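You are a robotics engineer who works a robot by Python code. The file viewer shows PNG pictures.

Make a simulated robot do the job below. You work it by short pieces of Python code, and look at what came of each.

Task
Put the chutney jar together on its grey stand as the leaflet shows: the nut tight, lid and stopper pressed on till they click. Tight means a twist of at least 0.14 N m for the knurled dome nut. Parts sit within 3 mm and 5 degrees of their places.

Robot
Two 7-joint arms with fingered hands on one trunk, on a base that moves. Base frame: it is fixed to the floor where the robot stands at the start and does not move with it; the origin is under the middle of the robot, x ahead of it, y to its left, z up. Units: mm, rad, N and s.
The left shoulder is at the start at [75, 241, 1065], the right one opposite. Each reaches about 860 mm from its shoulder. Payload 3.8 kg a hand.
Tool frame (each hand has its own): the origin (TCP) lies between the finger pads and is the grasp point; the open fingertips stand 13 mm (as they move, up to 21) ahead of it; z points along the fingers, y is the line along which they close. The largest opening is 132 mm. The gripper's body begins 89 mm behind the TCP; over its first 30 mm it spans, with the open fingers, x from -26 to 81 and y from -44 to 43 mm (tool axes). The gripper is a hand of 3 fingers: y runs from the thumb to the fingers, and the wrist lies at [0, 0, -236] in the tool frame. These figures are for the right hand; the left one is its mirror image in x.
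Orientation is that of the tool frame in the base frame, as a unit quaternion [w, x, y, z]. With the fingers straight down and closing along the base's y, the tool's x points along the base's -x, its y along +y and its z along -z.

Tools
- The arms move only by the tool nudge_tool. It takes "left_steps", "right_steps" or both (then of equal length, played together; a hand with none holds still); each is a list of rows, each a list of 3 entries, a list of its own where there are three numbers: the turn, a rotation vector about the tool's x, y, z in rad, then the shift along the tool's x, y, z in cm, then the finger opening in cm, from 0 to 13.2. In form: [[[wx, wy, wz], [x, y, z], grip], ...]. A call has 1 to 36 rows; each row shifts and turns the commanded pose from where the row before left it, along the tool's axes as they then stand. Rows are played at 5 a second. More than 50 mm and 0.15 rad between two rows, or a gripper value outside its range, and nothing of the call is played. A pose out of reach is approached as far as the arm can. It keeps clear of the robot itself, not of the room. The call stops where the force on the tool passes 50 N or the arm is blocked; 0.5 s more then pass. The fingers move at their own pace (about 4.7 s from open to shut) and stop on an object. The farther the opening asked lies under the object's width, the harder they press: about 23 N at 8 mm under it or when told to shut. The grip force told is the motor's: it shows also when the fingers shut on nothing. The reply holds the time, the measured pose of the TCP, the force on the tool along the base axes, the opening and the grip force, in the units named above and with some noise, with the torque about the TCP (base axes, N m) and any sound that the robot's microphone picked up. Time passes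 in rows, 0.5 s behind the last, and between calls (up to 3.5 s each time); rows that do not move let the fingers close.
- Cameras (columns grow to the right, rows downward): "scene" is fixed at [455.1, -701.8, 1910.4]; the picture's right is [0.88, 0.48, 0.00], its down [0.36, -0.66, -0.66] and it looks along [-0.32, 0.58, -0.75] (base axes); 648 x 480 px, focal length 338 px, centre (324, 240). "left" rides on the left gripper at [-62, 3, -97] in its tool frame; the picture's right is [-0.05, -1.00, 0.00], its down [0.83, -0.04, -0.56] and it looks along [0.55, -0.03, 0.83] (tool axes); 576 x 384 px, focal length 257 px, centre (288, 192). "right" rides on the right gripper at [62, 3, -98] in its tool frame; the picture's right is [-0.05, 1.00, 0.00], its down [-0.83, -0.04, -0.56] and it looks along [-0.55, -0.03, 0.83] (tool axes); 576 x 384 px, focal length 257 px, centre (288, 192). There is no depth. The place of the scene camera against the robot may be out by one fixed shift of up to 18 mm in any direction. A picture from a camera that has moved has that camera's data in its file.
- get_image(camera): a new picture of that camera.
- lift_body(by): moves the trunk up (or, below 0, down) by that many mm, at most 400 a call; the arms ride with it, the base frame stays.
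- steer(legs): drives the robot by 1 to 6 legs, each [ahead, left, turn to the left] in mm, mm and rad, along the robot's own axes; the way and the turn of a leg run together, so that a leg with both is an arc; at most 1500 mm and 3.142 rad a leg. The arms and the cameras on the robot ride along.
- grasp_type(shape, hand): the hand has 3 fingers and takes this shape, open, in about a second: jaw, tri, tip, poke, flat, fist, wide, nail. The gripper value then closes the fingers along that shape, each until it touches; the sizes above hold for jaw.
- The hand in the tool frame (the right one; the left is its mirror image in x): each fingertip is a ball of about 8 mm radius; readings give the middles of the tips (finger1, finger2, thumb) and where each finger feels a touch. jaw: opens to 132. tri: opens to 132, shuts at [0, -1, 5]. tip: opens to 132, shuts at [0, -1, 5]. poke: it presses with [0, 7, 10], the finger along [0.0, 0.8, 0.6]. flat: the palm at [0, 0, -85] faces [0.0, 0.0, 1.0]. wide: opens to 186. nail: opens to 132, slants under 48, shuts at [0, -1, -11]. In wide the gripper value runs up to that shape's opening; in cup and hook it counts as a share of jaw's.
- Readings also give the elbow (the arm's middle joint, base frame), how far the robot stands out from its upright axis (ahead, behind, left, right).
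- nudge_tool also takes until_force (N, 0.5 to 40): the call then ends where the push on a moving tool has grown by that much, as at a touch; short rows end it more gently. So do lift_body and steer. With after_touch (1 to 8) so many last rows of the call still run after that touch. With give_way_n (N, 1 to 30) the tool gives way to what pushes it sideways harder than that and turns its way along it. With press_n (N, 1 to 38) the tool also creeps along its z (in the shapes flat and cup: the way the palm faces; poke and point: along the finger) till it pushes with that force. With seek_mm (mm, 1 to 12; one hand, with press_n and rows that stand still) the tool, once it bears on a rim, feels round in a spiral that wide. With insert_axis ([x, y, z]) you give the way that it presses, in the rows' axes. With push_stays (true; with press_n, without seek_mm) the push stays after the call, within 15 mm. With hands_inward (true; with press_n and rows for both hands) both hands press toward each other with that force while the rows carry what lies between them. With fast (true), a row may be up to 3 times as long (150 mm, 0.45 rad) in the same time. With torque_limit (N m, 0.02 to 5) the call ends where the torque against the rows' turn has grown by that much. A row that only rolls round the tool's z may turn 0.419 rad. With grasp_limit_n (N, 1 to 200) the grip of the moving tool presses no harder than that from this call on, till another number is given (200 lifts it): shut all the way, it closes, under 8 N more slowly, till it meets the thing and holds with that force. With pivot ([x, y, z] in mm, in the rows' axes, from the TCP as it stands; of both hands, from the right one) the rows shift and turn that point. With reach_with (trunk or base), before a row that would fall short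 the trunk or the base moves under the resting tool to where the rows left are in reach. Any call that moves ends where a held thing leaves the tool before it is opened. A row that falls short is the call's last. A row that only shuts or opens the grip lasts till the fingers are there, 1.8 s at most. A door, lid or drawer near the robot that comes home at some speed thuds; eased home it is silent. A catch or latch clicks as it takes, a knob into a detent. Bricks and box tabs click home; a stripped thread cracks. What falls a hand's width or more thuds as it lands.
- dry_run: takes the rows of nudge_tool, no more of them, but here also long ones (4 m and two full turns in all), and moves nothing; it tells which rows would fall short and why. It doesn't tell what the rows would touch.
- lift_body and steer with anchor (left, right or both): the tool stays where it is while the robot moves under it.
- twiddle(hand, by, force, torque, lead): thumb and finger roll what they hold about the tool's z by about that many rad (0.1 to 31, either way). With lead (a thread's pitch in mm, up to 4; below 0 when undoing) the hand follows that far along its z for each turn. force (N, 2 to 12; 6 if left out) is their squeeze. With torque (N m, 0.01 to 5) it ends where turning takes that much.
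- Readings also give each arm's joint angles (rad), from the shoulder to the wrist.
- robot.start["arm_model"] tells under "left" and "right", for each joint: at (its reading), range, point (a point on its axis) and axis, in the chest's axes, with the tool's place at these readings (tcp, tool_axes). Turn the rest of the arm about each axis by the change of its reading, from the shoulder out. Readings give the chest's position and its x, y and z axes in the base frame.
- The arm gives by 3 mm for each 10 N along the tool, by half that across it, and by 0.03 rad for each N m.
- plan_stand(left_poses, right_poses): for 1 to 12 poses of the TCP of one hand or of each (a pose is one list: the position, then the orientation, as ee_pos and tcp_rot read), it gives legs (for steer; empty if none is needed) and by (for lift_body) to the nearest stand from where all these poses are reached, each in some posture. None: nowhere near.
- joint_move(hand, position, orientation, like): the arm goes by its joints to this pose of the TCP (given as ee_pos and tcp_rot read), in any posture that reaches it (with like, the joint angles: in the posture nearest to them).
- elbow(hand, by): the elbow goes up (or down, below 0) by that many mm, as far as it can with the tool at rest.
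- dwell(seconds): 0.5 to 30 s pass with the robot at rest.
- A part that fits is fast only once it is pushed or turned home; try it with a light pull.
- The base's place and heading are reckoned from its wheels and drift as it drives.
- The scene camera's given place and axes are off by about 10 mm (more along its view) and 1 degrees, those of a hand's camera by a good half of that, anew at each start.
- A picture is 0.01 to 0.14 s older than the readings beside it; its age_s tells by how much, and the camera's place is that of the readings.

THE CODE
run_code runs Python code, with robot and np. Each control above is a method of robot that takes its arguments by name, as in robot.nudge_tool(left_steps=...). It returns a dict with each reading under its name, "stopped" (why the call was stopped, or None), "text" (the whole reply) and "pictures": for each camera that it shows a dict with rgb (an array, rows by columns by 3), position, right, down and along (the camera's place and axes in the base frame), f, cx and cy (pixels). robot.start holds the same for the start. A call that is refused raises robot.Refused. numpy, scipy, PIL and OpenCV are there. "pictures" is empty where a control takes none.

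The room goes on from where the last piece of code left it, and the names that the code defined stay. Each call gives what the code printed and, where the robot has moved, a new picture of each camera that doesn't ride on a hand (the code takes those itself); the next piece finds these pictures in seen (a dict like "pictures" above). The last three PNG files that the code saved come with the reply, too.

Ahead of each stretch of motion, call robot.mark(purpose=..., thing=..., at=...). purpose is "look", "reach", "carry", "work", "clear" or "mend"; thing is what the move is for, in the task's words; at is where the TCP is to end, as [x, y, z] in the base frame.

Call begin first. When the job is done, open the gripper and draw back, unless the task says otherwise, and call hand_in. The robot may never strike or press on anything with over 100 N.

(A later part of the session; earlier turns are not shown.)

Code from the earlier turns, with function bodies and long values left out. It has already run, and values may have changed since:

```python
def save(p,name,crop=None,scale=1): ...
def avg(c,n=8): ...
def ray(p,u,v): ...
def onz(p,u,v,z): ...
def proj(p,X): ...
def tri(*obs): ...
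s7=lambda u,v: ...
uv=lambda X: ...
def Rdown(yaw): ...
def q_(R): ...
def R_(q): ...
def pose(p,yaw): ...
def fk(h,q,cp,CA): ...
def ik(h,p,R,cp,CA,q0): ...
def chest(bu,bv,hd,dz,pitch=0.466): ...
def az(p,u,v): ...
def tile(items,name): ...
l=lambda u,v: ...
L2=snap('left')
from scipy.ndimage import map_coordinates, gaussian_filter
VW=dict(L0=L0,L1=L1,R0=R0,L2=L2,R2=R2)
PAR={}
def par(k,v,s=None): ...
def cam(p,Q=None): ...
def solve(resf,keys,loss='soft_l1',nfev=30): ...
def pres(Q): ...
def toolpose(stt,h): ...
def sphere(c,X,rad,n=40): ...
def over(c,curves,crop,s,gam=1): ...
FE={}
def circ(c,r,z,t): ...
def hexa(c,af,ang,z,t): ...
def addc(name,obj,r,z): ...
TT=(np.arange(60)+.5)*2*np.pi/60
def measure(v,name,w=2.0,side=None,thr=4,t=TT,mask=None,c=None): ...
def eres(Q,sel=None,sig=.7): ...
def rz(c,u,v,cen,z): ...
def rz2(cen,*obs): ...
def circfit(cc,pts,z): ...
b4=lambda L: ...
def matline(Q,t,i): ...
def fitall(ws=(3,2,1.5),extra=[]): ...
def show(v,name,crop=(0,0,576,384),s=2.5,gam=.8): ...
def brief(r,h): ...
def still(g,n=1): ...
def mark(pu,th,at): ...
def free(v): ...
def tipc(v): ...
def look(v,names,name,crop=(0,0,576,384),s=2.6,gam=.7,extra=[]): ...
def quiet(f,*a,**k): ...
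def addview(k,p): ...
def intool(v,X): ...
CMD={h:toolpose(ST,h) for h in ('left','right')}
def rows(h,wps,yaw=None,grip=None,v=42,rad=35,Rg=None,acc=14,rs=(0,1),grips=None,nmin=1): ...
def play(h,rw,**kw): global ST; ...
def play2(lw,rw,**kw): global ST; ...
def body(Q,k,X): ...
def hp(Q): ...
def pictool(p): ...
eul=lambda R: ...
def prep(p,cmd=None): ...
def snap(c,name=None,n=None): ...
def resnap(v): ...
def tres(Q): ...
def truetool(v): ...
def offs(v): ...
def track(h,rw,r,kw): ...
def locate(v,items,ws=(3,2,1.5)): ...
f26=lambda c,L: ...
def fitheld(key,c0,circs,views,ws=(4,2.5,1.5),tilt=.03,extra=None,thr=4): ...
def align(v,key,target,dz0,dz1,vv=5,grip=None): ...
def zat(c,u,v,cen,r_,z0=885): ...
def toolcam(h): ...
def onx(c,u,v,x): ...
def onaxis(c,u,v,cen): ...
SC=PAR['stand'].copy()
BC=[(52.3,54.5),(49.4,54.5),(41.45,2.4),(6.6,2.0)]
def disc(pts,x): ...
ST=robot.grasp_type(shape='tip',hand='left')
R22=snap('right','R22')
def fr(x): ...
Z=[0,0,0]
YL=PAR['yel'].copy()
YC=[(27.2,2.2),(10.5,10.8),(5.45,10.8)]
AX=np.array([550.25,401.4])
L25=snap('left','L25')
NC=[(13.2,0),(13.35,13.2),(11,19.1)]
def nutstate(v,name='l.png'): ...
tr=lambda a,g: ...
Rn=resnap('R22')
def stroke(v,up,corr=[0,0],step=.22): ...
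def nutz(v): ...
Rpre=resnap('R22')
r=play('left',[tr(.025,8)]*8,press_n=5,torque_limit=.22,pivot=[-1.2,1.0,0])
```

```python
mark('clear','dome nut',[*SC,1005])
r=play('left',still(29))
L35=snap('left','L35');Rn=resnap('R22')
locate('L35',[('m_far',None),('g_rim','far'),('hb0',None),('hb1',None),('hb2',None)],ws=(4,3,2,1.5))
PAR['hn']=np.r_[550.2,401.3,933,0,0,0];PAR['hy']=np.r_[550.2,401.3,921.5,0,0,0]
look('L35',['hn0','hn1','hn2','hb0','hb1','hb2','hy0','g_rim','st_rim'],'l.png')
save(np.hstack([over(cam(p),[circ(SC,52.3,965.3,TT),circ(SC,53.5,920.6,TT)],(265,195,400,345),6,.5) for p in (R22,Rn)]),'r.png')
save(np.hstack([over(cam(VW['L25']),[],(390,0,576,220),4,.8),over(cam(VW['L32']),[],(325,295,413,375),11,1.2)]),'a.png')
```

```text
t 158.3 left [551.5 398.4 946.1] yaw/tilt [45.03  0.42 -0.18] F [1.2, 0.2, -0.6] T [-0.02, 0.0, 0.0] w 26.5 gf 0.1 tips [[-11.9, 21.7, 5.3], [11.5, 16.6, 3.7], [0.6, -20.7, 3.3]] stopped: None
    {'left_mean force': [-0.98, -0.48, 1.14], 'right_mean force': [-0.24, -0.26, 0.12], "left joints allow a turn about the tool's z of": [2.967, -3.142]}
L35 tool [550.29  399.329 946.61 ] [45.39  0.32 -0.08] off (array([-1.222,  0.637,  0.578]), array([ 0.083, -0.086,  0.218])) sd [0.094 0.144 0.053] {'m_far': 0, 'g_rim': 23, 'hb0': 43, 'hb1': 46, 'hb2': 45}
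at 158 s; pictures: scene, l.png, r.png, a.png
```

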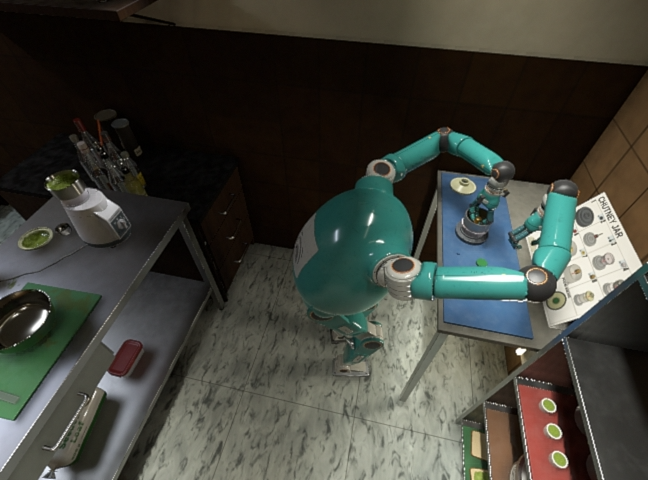

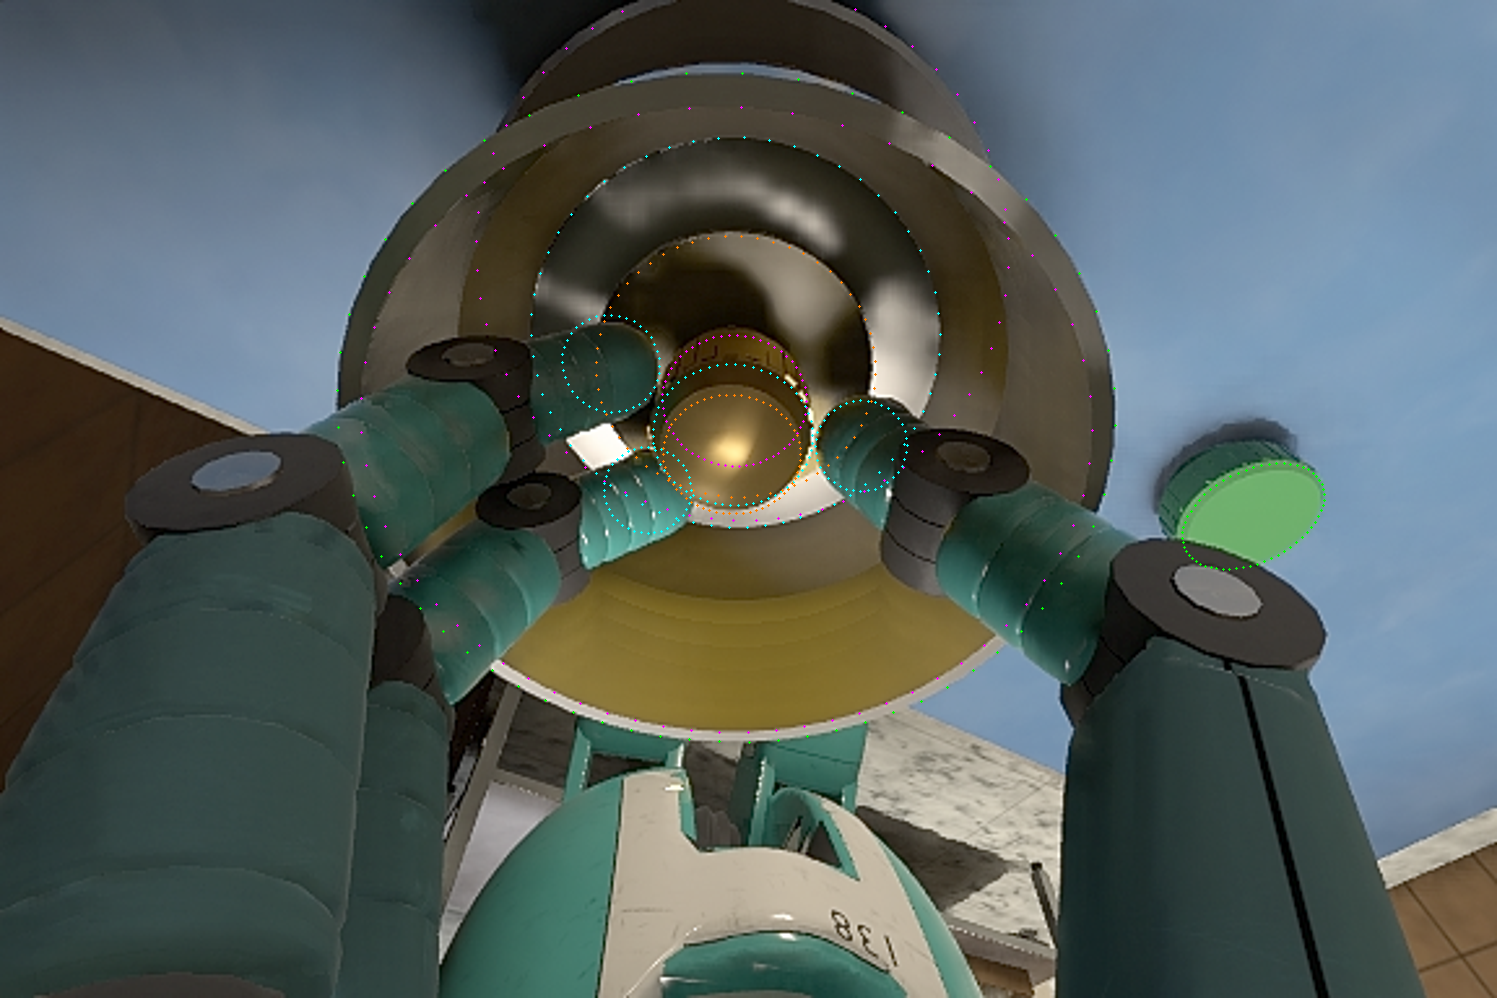

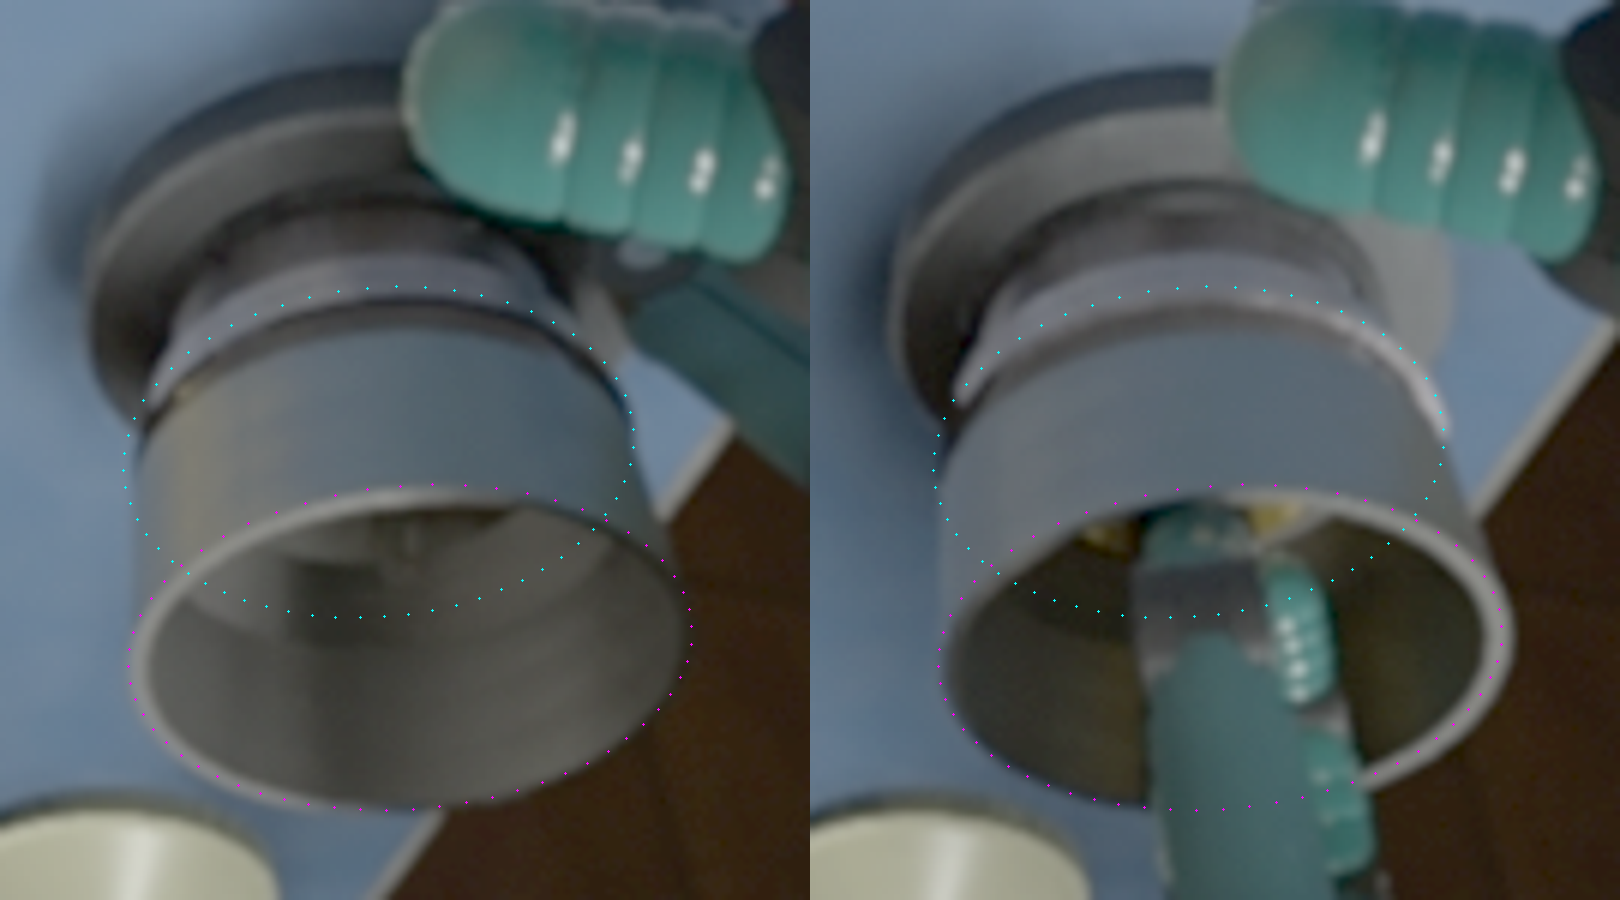

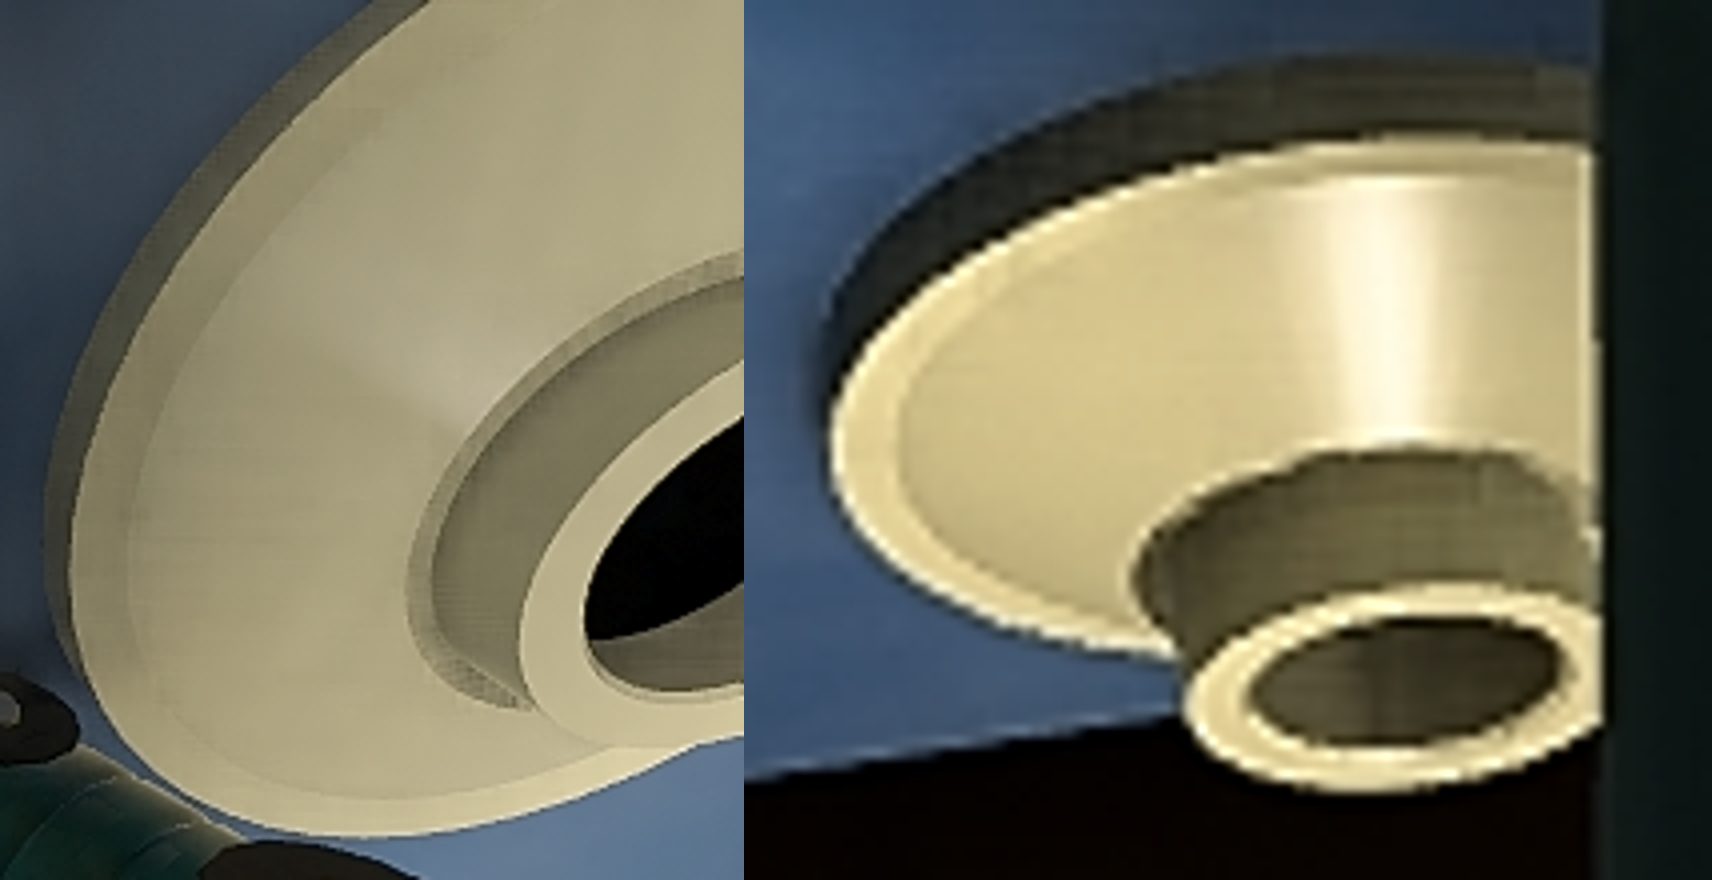

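```python
fitheld('hn',np.r_[551,402.2,932.5],NC,[('L35',2,'near'),('L35',0,'near')],tilt=.02,ws=(2.5,2,1.5),thr=2)
fitheld('hy',np.r_[550.8,402,921.5],YC,[('L35',0,None)],tilt=.02,ws=(2.5,2,1.5))
LD=PAR['lid'].copy();c25=cam(L25);c32=cam(VW['L32']);c2=cam(L2)
a25=lambda L:[(c25,390+u/4,v/4) for u,v in L];a32=lambda L:[(c32,325+(u-744)/11,295+v/11) for u,v in L];a2=lambda L:[(c2,220+u/4,v/4) for u,v in L]
nt=rz2(LD,*a25([(520,640),(620,470),(740,340),(600,735)]),*a2([(455,100),(560,228),(701,50)]),*a32([(1182,705),(1450,583),(1360,795)]));print('neck top',nt)
ni=rz2(LD,*a25([(584,620),(650,500),(740,415),(660,692)]),*a2([(489,100),(567,189),(664,65)]));print('neck in',ni)
print('neck foot',rz2(LD,*a25([(432,580),(560,375),(740,280)]),*a32([(1133,570),(1420,447)])))
print('rim',rz2(LD,*a25([(70,580),(200,220),(420,5),(350,837)]),*a2([(280,100),(510,368),(826,10)]),*a32([(828,440),(1420,135)])))
GN=PAR['grn'].copy()
ims=[]
for v in ('L12','L27','R9','L35'):
    c=cam(VW[v]);x=proj(c,np.r_[GN,875]).astype(int)
    ims.append(over(c,[circ(GN,20.3,z,TT) for z in (869,881.5)]+[circ(GN,15.5,864.2,TT),circ(GN,18,883.2,TT)],(x[0]-48,x[1]-48,x[0]+48,x[1]+48),7,.55))
save(np.vstack([np.hstack(ims[:2]),np.hstack(ims[2:])]),'a.png')
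```

```text
hn [550.283 401.954 931.379] [-0.442  1.005] sd [0.519 0.486 2.12 ] {'L35hn2': (21, 0.1), 'L35hn0': (21, 0.21)}
hy [550.327 402.323 920.905] [-0.054  0.168] sd [0.124 0.144 0.456] {'L35hy0': (38, 0.18)}
neck top (array([ 23.5, 902.3]), array([-0. , -0.9,  2.4, -1.5,  0.1, -0.4, -0.9,  0.1,  0.3,  0.9]))
neck in (array([ 16.5, 900.7]), array([ 0.1, -0.7,  0.6,  0. ,  0.4, -0.2, -0.2]))
neck foot (array([ 24.1, 889.1]), array([-0.5, -0.6, -0.9,  1.7,  0.3]))
rim (array([ 57.2, 873.8]), array([ 0.1,  0.9,  0.4, -0.2, -0.1, -0.4, -0.1, -0. , -0.6]))
at 158 s; pictures: a.png
```

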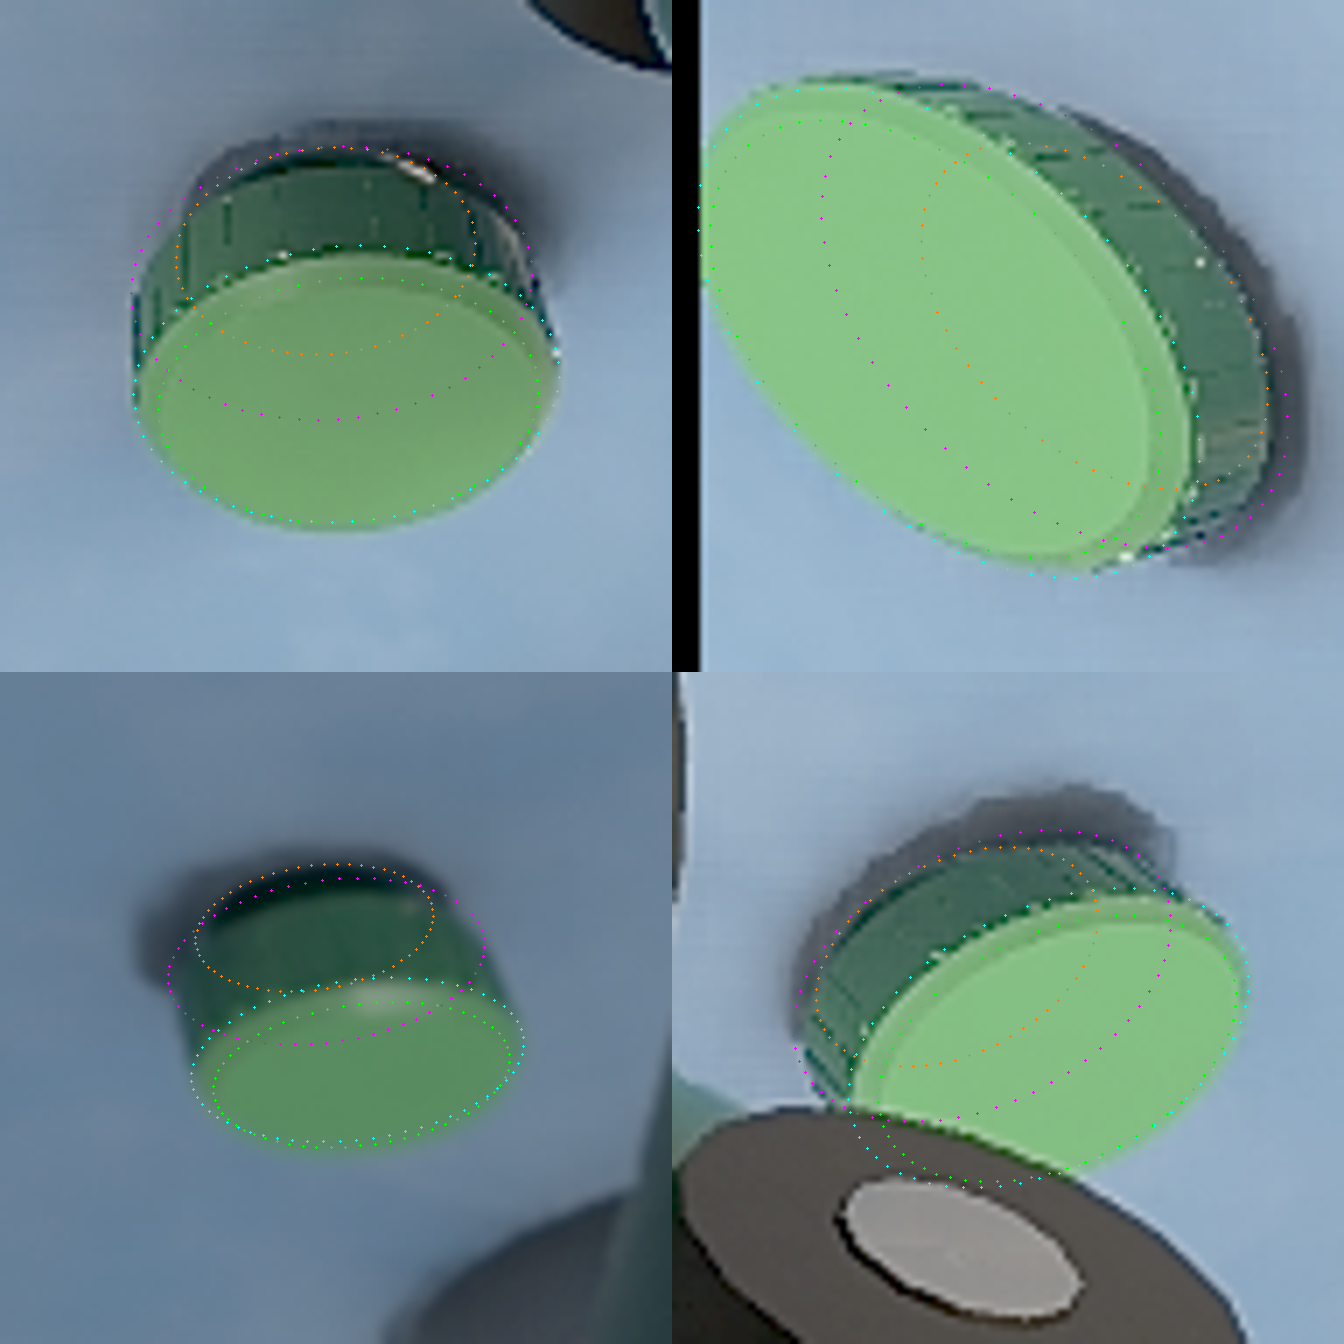

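```python
CMD['left']=(truetool('L35')[0]+[.5,-.3,-.8],truetool('L35')[1]);p=CMD['left'][0]
mark('reach','lid',[*LD,902])
rw=rows('left',[[p[0]+3,p[1]+5,1003],[*LD,985],[*LD,906]],yaw=165,v=34,acc=8,rad=26,rs=(.1,.86),grips=lambda f:29 if f<.07 else 60);print(len(rw))
d=robot.dry_run(left_steps=rw)['text'];assert 'every row is in reach' in d,d
r=play('left',rw);print(uv(np.array(r['left_elbow'])))
L36=snap('left','L36')
locate('L36',[('m_far',None),('l_rim',None)],ws=(4,3,2,1.5))
look('L36',['l_rim','m_far'],'l.png',extra=[circ(LD,23,902,TT),circ(LD,16.3,902,TT)])
print(intool('L36',np.r_[LD,902]))
```

```text
23
t 163.4 left [450.3 679.1 906.6] yaw/tilt [164.83   0.1    0.13] F [0.1, -0.2, -0.3] T [0.0, 0.01, -0.01] w 59.6 gf 0.1 tips [[-12.0, 38.0, 4.5], [11.8, 38.5, 5.7], [-0.2, -39.4, 3.5]] stopped: None
    {"left joints allow a turn about the tool's z of": [4.189, -1.745]}
[ 319.  541. 1141.]
L36 tool [450.571 680.15  907.063] [164.84   0.07   0.12] off (array([1.523, 0.637, 0.613]), array([ 0.067, -0.072, -0.   ])) sd [0.274 0.226 0.116] {'m_far': 25, 'l_rim': 51}
[-1.569  0.174  5.065]
at 163 s; pictures: scene, l.png
```

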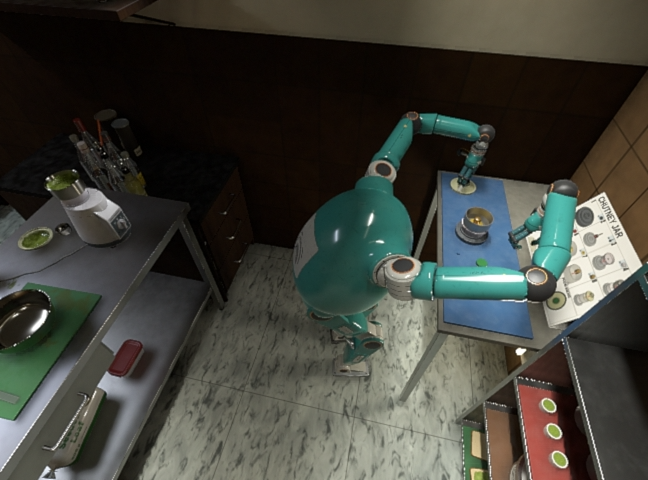

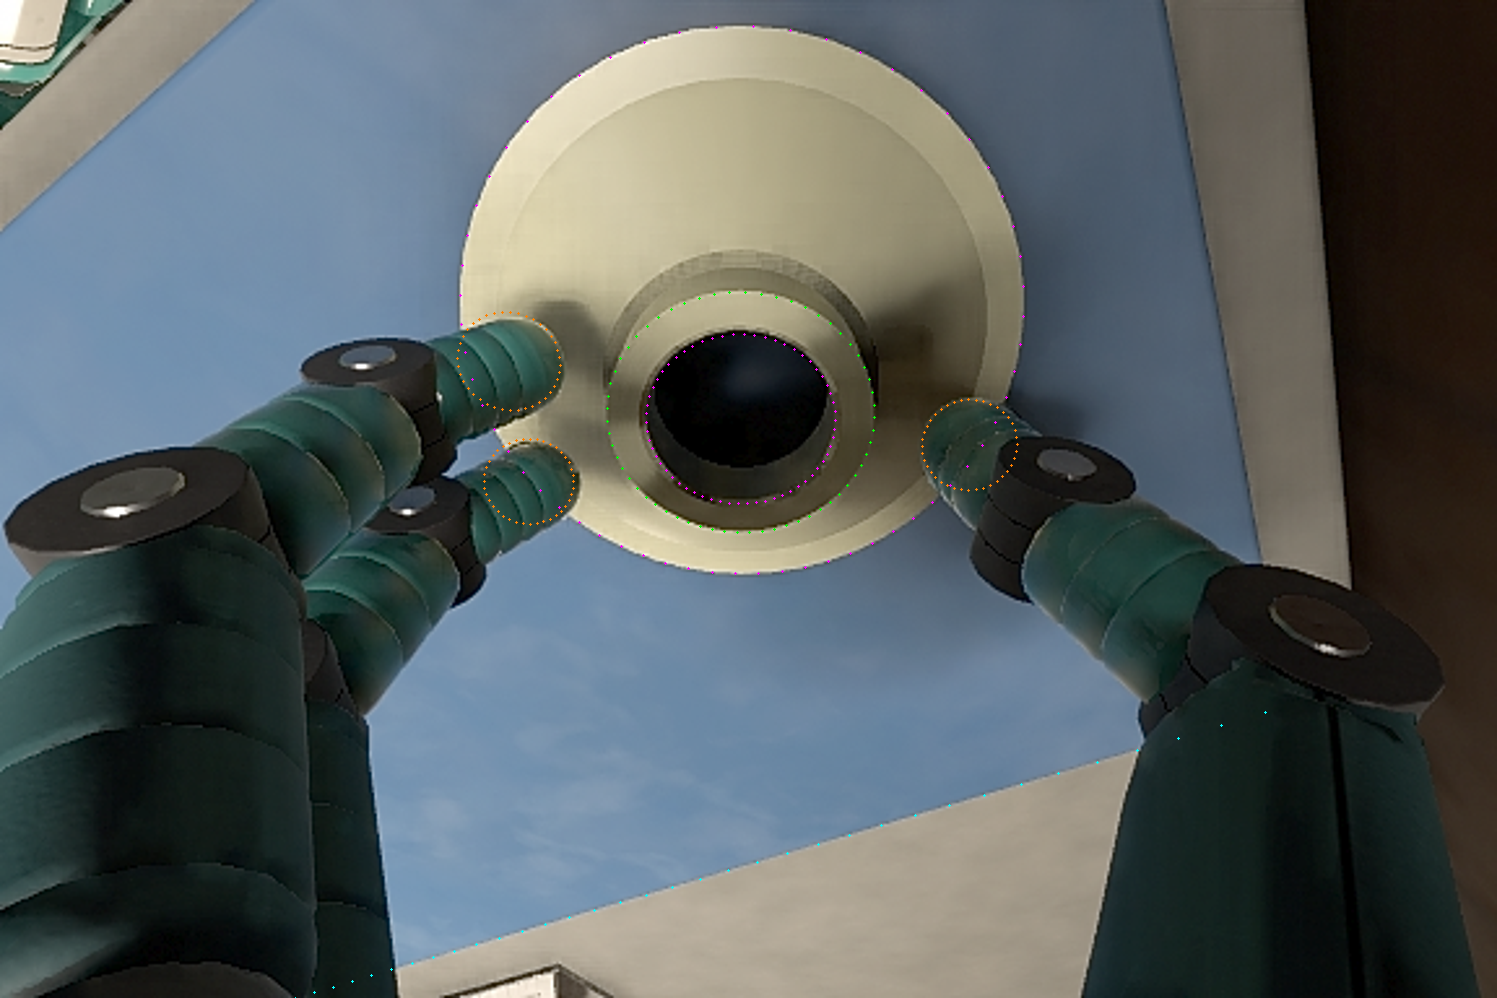

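```python
c36=cam(L36)
nt=rz2(LD,*f26(c36,[(740,290),(607,410),(875,410),(740,530)]))[0];ni=rz2(LD,*f26(c36,[(740,329),(644,413),(837,413),(740,503)]))[0];cf=rz2(LD,*f26(c36,[(740,78),(988,305),(530,190),(950,185),(740,550)]))[0];print(nt,ni,cf)
LC=[(57.17,873.6-864.2),(nt[0],nt[1]-864.2),(ni[0],ni[1]-864.2),(cf[0],cf[1]-864.2),(57.17,0)]
t,R=CMD['left']=truetool('L36')
tg=np.r_[LD,896]-R.apply([0,.2,4.7])
r=play('left',rows('left',[tg],grip=54,v=4,acc=4)+still(30,2),grasp_limit_n=16)
assert r['left_grasp_force']>8 and 35<r['left_width']<48
p,R=CMD['left'];c=np.r_[550.4,401.1,0]
mark('carry','lid',[*SC,997])
r=play('left',rows('left',[[p[0],p[1],960],[490,560,1022],[c[0],c[1],1022],[c[0],c[1],1011]],v=36,acc=8,rad=35))
L37=snap('left','L37');VW['Rx']=resnap('R22')
locate('L37',[('m_far',None),('g_rim','far')],ws=(4,3,2,1.5))
t,R=truetool('L37')
ns=fitheld('hl',t+R.apply([0,0,36.7]),LC,[('L37',i,None) for i in range(4)]);print(intool('L37',PAR['hl'][:3]))
look('L37',ns[:4]+['m_far','g_rim','st_rim','cube'],'l.png')
save(over(cam(VW['Rx']),[FE[n](PAR,TT) for n in (ns[0],ns[1],ns[4])],(265,230,415,384),7,.5),'r.png')
```

```text
[ 23.1 901. ] [ 16.8 900.9] [ 50.5 872.5]
t 165.3 left [449.1 680.9 901.4] yaw/tilt [164.83   0.11   0.02] F [0.0, -0.4, 1.1] T [-0.07, 0.01, 0.0] w 39.6 gf 16.0 tips [[-11.7, 28.3, 4.8], [12.2, 27.1, 5.2], [-0.5, -27.1, 3.4]] stopped: None
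    {'left_mean force': [-0.26, 0.13, 0.48], 'left_touch': [[-10.5, 22.7, 5.2], [9.0, 23.8, 8.4], [-1.0, -20.8, 4.6]], 'right_mean force': [-0.03, -0.04, -0.02], "left joints allow a turn about the tool's z of": [4.189, -1.745]}
t 168.7 left [ 550.6  401.8 1011.2] yaw/tilt [164.83   0.1    0.13] F [-0.5, 0.9, 0.3] T [0.0, 0.02, 0.04] w 38.8 gf 16.4 tips [[-11.7, 28.3, 4.8], [12.2, 27.1, 5.2], [-0.5, -27.1, 3.4]] stopped: None
    {'left_touch': [[-10.3, 21.7, 5.2], [9.0, 22.1, 5.5], [-1.2, -21.2, 3.4]], "left joints allow a turn about the tool's z of": [5.061, -1.047]}
L37 tool [ 549.865  401.948 1011.08 ] [164.87   0.21   0.13] off (array([-0.104,  0.142, -0.394]), array([0.011, 0.053, 0.022])) sd [0.659 0.538 0.686] {'m_far': 39, 'g_rim': 1}
hl [549.197 401.589 974.017] [1.025 0.324] sd [0.051 0.05  0.088] {'L37hl0': (46, 0.34), 'L37hl1': (47, 0.4), 'L37hl2': (52, 0.85), 'L37hl3': (42, 0.51)}
[-0.399  0.567 37.065]
at 169 s; pictures: scene, l.png, r.png
```

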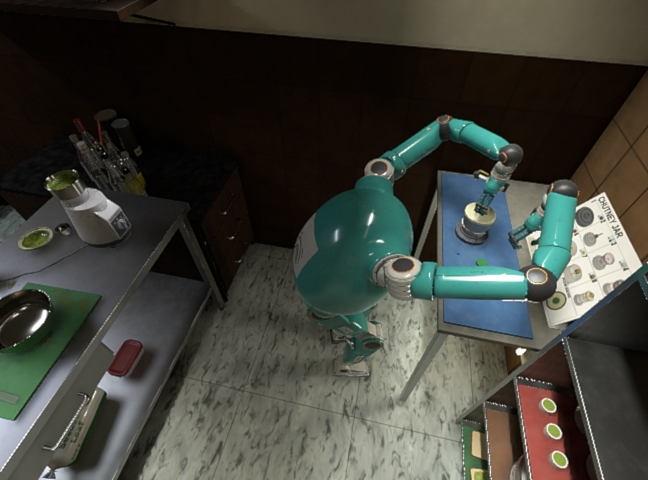

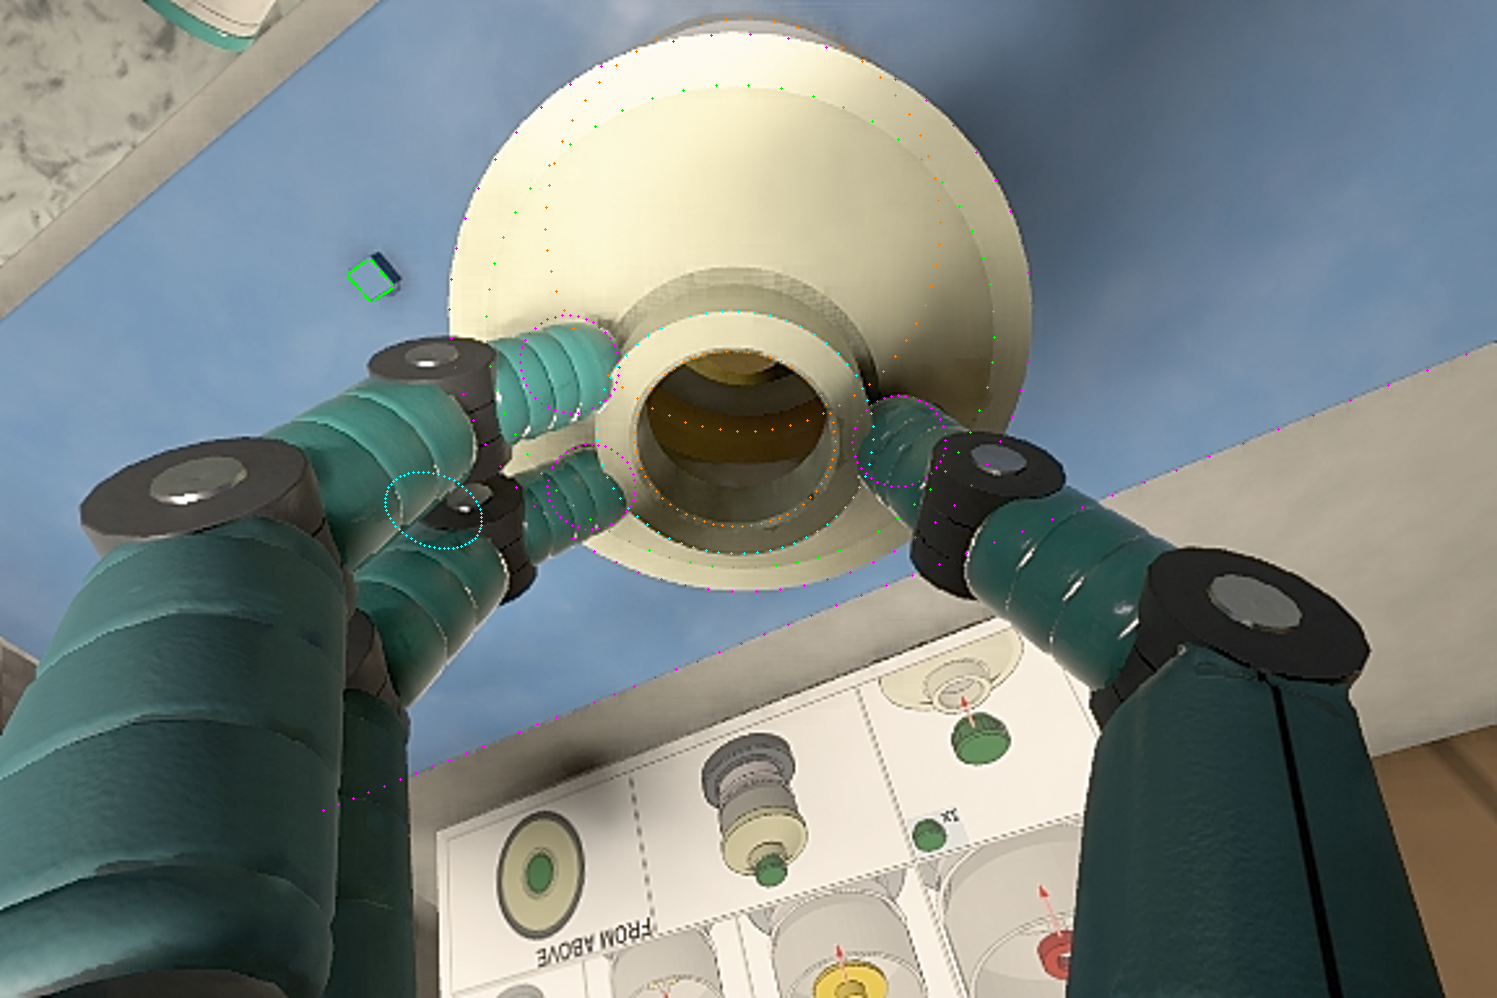

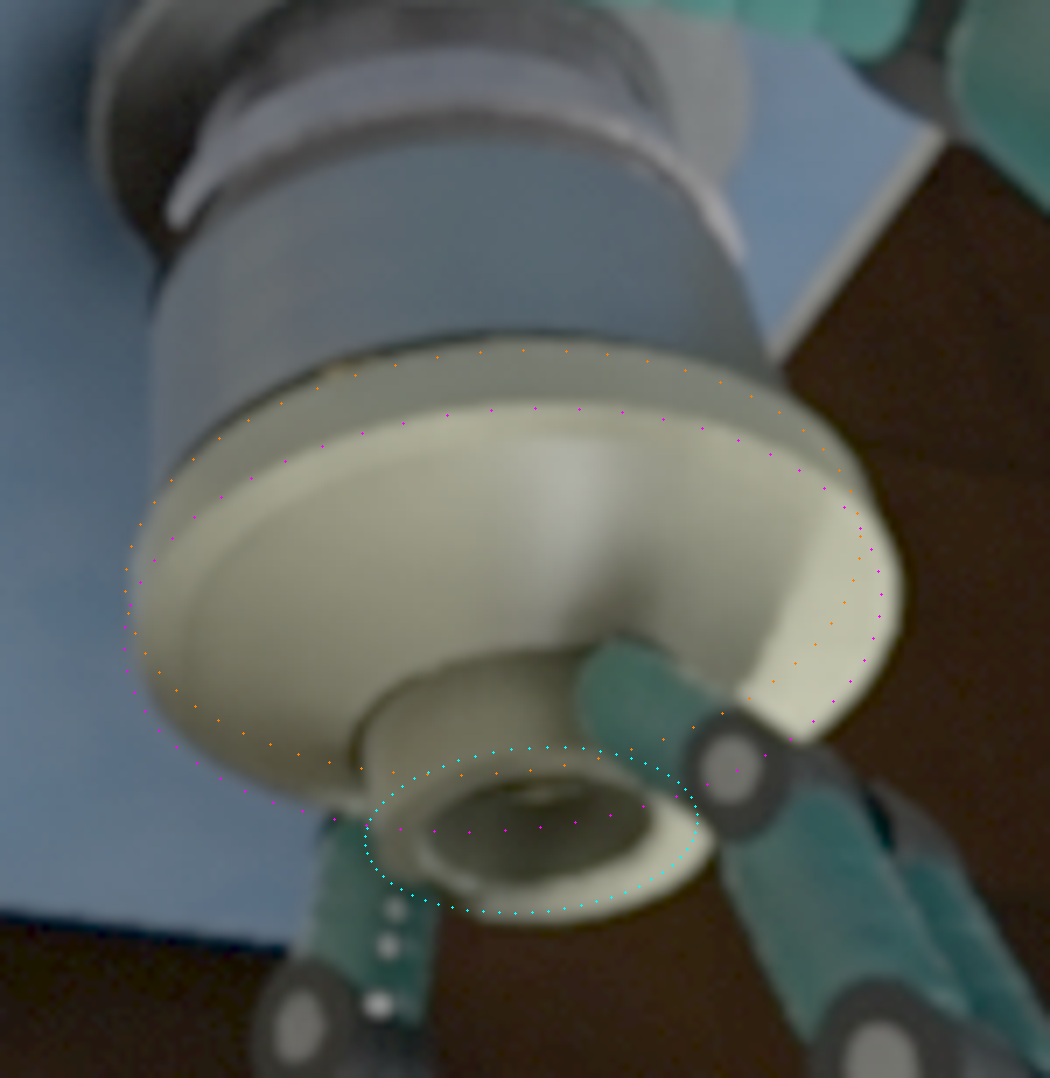

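```python
HB=PAR['hb'].copy()
VW['Ry']=Rn
for nm in ('Ry','Rx'):
    p=VW[nm];p['name']=nm;par('v'+nm,PAR['vR22'],[.5]*3+[.001]*3)
    locate(nm,[('m_far',None),('st_bot','near')],ws=(2,1.5))
ns=fitheld('hb2_',np.r_[SC,911.5],BC,[('Ry',0,'far'),('Ry',1,None)],tilt=1e-4,ws=(1.5,1.2),extra=lambda Q:[(Q['hb2_'][2]-911.7)*10])
locate('L37',[('m_far',None),('cube',None),('st_rim','near')],ws=(2,1.5))
t,R=truetool('L37')
ns=fitheld('hl',t+R.apply([0,0,36.7]),LC,[('L37',i,None) for i in (0,1,3)])
a=PAR['hl'].copy()
ns=fitheld('hl',a[:3],LC,[('Rx',0,None),('Rx',4,'near'),('Rx',1,'far')],ws=(3,2,1.5),extra=lambda Q:[(Q['hl'][2]-a[2])*10])
ns=fitheld('hl',a[:3],LC,[('L37',i,None) for i in (0,1,3)]+[('Rx',0,None),('Rx',4,'near'),('Rx',1,'far')],ws=(3,2,1.5))
fitheld('hl0_',np.r_[LD,864.2],LC,[('L36',i,None) for i in (0,1,3)])
PAR['hy']=np.r_[550.3,402.2,920.9,0,0,0]
look('L37',['hb2','hy0'],'a.png',(240,125,330,210),12,.45)
save(over(cam(VW['Rx']),[FE[n](PAR,TT) for n in (ns[0],ns[1],ns[4])]+[circ(PAR['hb2_'][:2],52.3,z,TT) for z in (935,950)],(265,230,415,384),7,.5),'r.png')
```

```text
Ry tool [ 704.91   249.184 1033.546] [124.79   0.28   0.01] off (array([-0.296,  0.048, -0.426]), array([-0.063,  0.014,  0.033])) sd [0.308 0.372 0.501] {'m_far': 41, 'st_bot': 13}
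Rx tool [ 704.716  249.13  1033.453] [124.81   0.29  -0.  ] off (array([-0.489, -0.006, -0.519]), array([-0.073,  0.022,  0.056])) sd [0.319 0.375 0.527] {'m_far': 39, 'st_bot': 13}
hb2_ [550.716 400.863 911.679] [-0. -0.] sd [0.275 0.247 0.099] {'Ryhb2_0': (18, 0.8), 'Ryhb2_1': (36, 0.4)}
L37 tool [ 550.381  401.431 1010.816] [164.87   0.21   0.1 ] off (array([ 0.412, -0.375, -0.658]), array([-0.022,  0.059,  0.025])) sd [0.472 0.406 0.346] {'m_far': 37, 'cube': 59, 'st_rim': 0}
hl [549.671 400.998 974.058] [0.994 0.443] sd [0.051 0.05  0.091] {'L37hl0': (45, 0.37), 'L37hl1': (47, 0.14), 'L37hl3': (44, 0.39)}
hl [548.477 398.859 974.122] [1.136 1.018] sd [0.25  0.253 0.104] {'Rxhl0': (46, 0.27), 'Rxhl4': (21, 0.42), 'Rxhl1': (22, 0.69)}
hl [549.591 400.988 974.121] [1.198 0.587] sd [0.047 0.049 0.073] {'L37hl0': (46, 0.23), 'L37hl1': (47, 0.23), 'L37hl3': (44, 0.53), 'Rxhl0': (26, 0.73), 'Rxhl4': (15, 0.78), 'Rxhl1': (15, 0.69)}
hl0_ [449.172 680.342 864.287] [ 0.057 -0.066] sd [0.049 0.048 0.092] {'L36hl0_0': (50, 0.29), 'L36hl0_1': (58, 0.21), 'L36hl0_3': (49, 0.39)}
at 169 s; pictures: a.png, r.png
```

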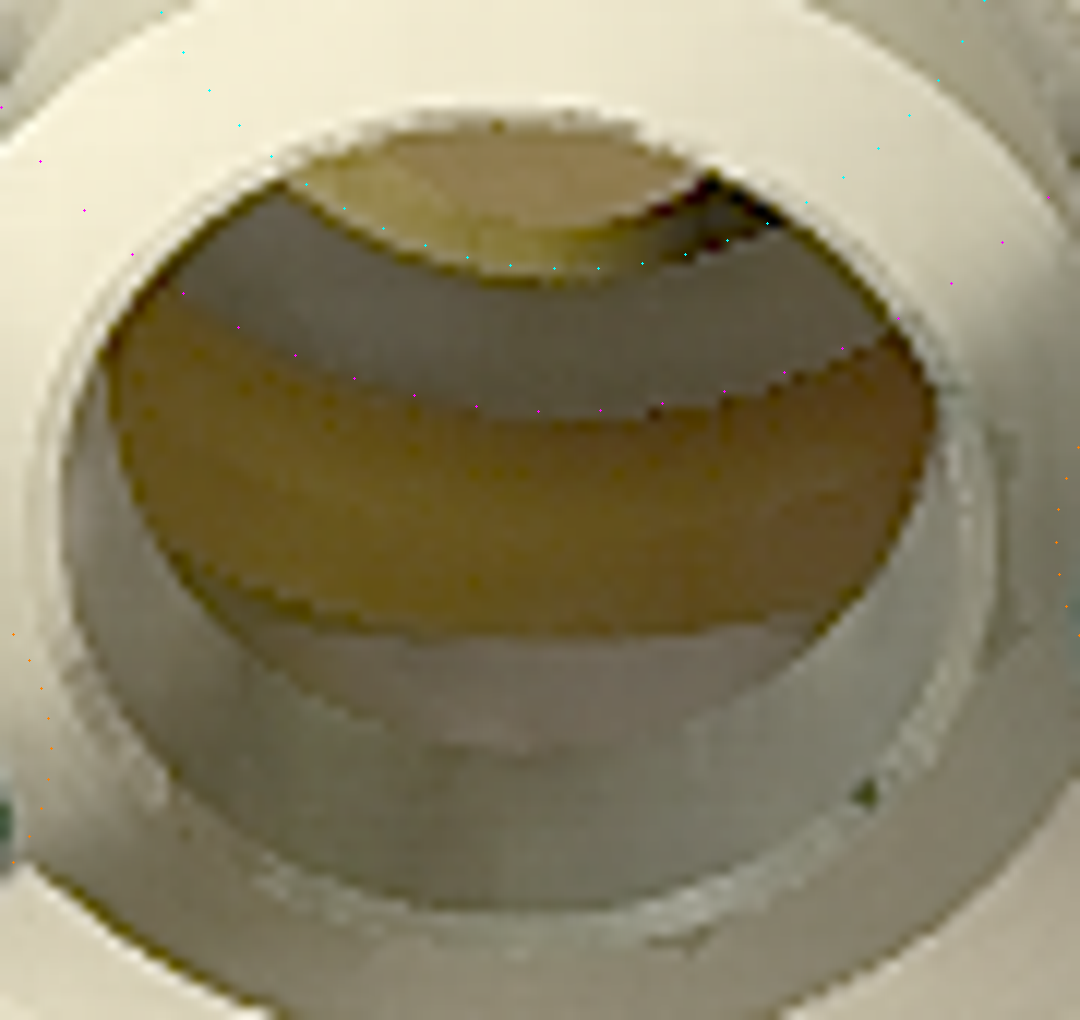

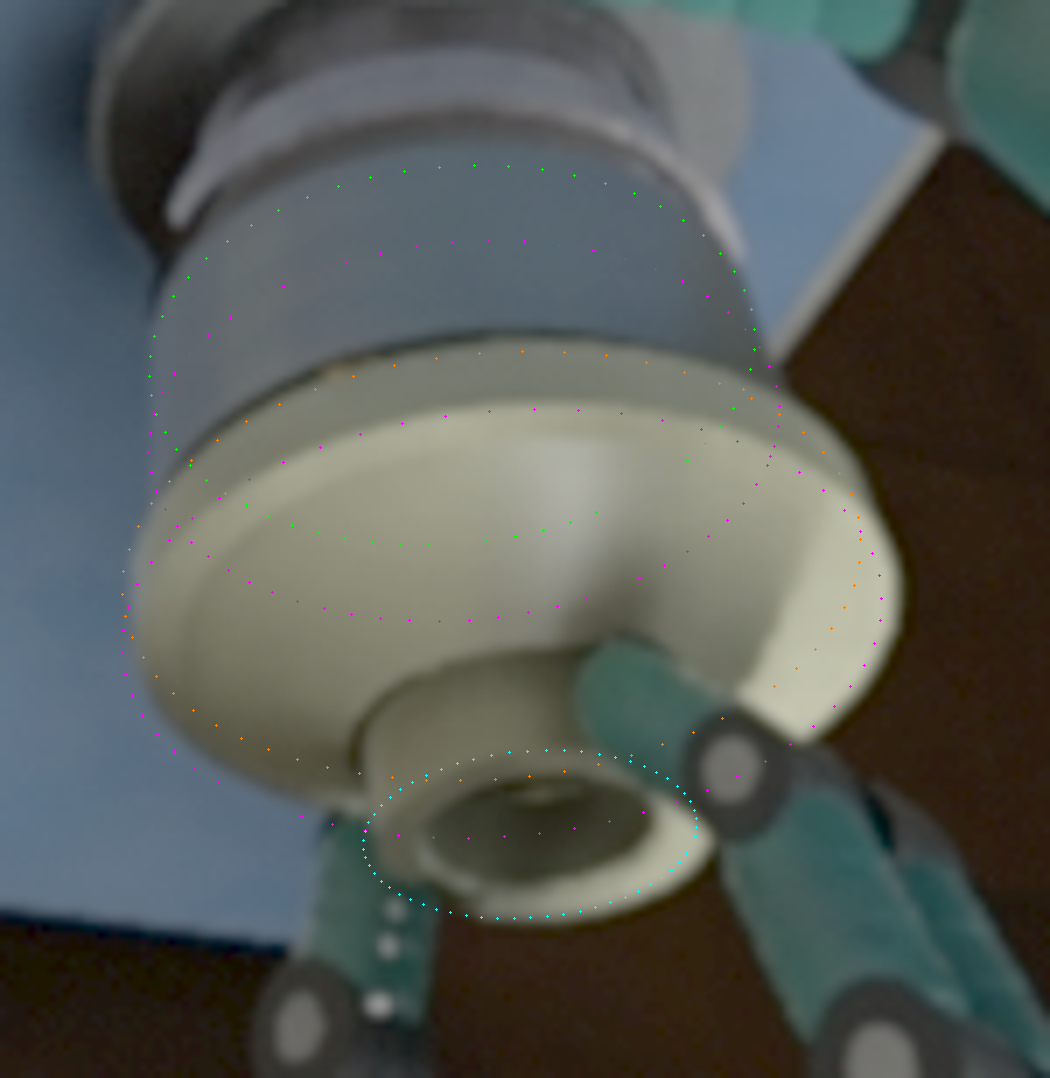

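```python
PAR['hl']=np.r_[549.67,401.0,974.06,np.radians([1.05,.55,0])]
r=play('left',align('L37','hl',[551.15,401.55],3,18,vv=3),until_force=5)
def lidstate(v):
    snap('left',v);p=resnap('R22');p['name']='Rx';VW['Rx']=p
    locate(v,[('m_far',None),('cube',None)],ws=(3,2,1.5))
    t,R=truetool(v)
    ns=fitheld('hl',t+R.apply([-.4,.5,36]),LC,[(v,i,None) for i in (0,1,3)],ws=(5,4,3,2,1.5));print(intool(v,PAR['hl'][:3]))
    look(v,ns[:4]+['m_far','cube'],'l.png')
    save(over(cam(VW['Rx']),[FE[n](PAR,TT) for n in (ns[0],ns[1],ns[4])],(265,230,415,384),6,.5),'r.png')
lidstate('L38')
```

```text
shift [1.127 1.224 0.   ]
t 170.7 left [551.8 401.2 999.2] yaw/tilt [164.82  -0.45  -0.98] F [0.3, 0.1, 0.5] T [0.0, 0.03, 0.01] w 39.0 gf 15.8 tips [[-11.7, 28.3, 4.8], [12.2, 27.1, 5.2], [-0.5, -27.1, 3.4]] stopped: stopped in row 7 (left hand): the force on the tool changed by as much as was asked; the commanded pose now lies on the row's line, as far along as the tool got
    {'left_touch': [[-9.8, 23.6, 5.9], [8.7, 23.7, 7.7], [-0.7, -20.3, 4.0]], "left joints allow a turn about the tool's z of": [5.061, -1.047], 'stopped in row 7 (left hand)': "the force on the tool changed by as much as was asked; the commanded pose now lies on the row's line, as far along as the tool got"}
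L38 tool [551.558 402.181 999.12 ] [164.91  -0.36  -1.  ] off (array([ 0.288,  0.191, -0.455]), array([-0.004,  0.03 ,  0.056])) sd [0.465 0.384 0.337] {'m_far': 36, 'cube': 60}
hl [551.063 401.177 962.435] [0.009 0.169] sd [0.05  0.049 0.09 ] {'L38hl0': (46, 0.31), 'L38hl1': (46, 0.2), 'L38hl3': (44, 0.38)}
[-0.605  0.541 36.693]
at 171 s; pictures: scene, l.png, r.png
```

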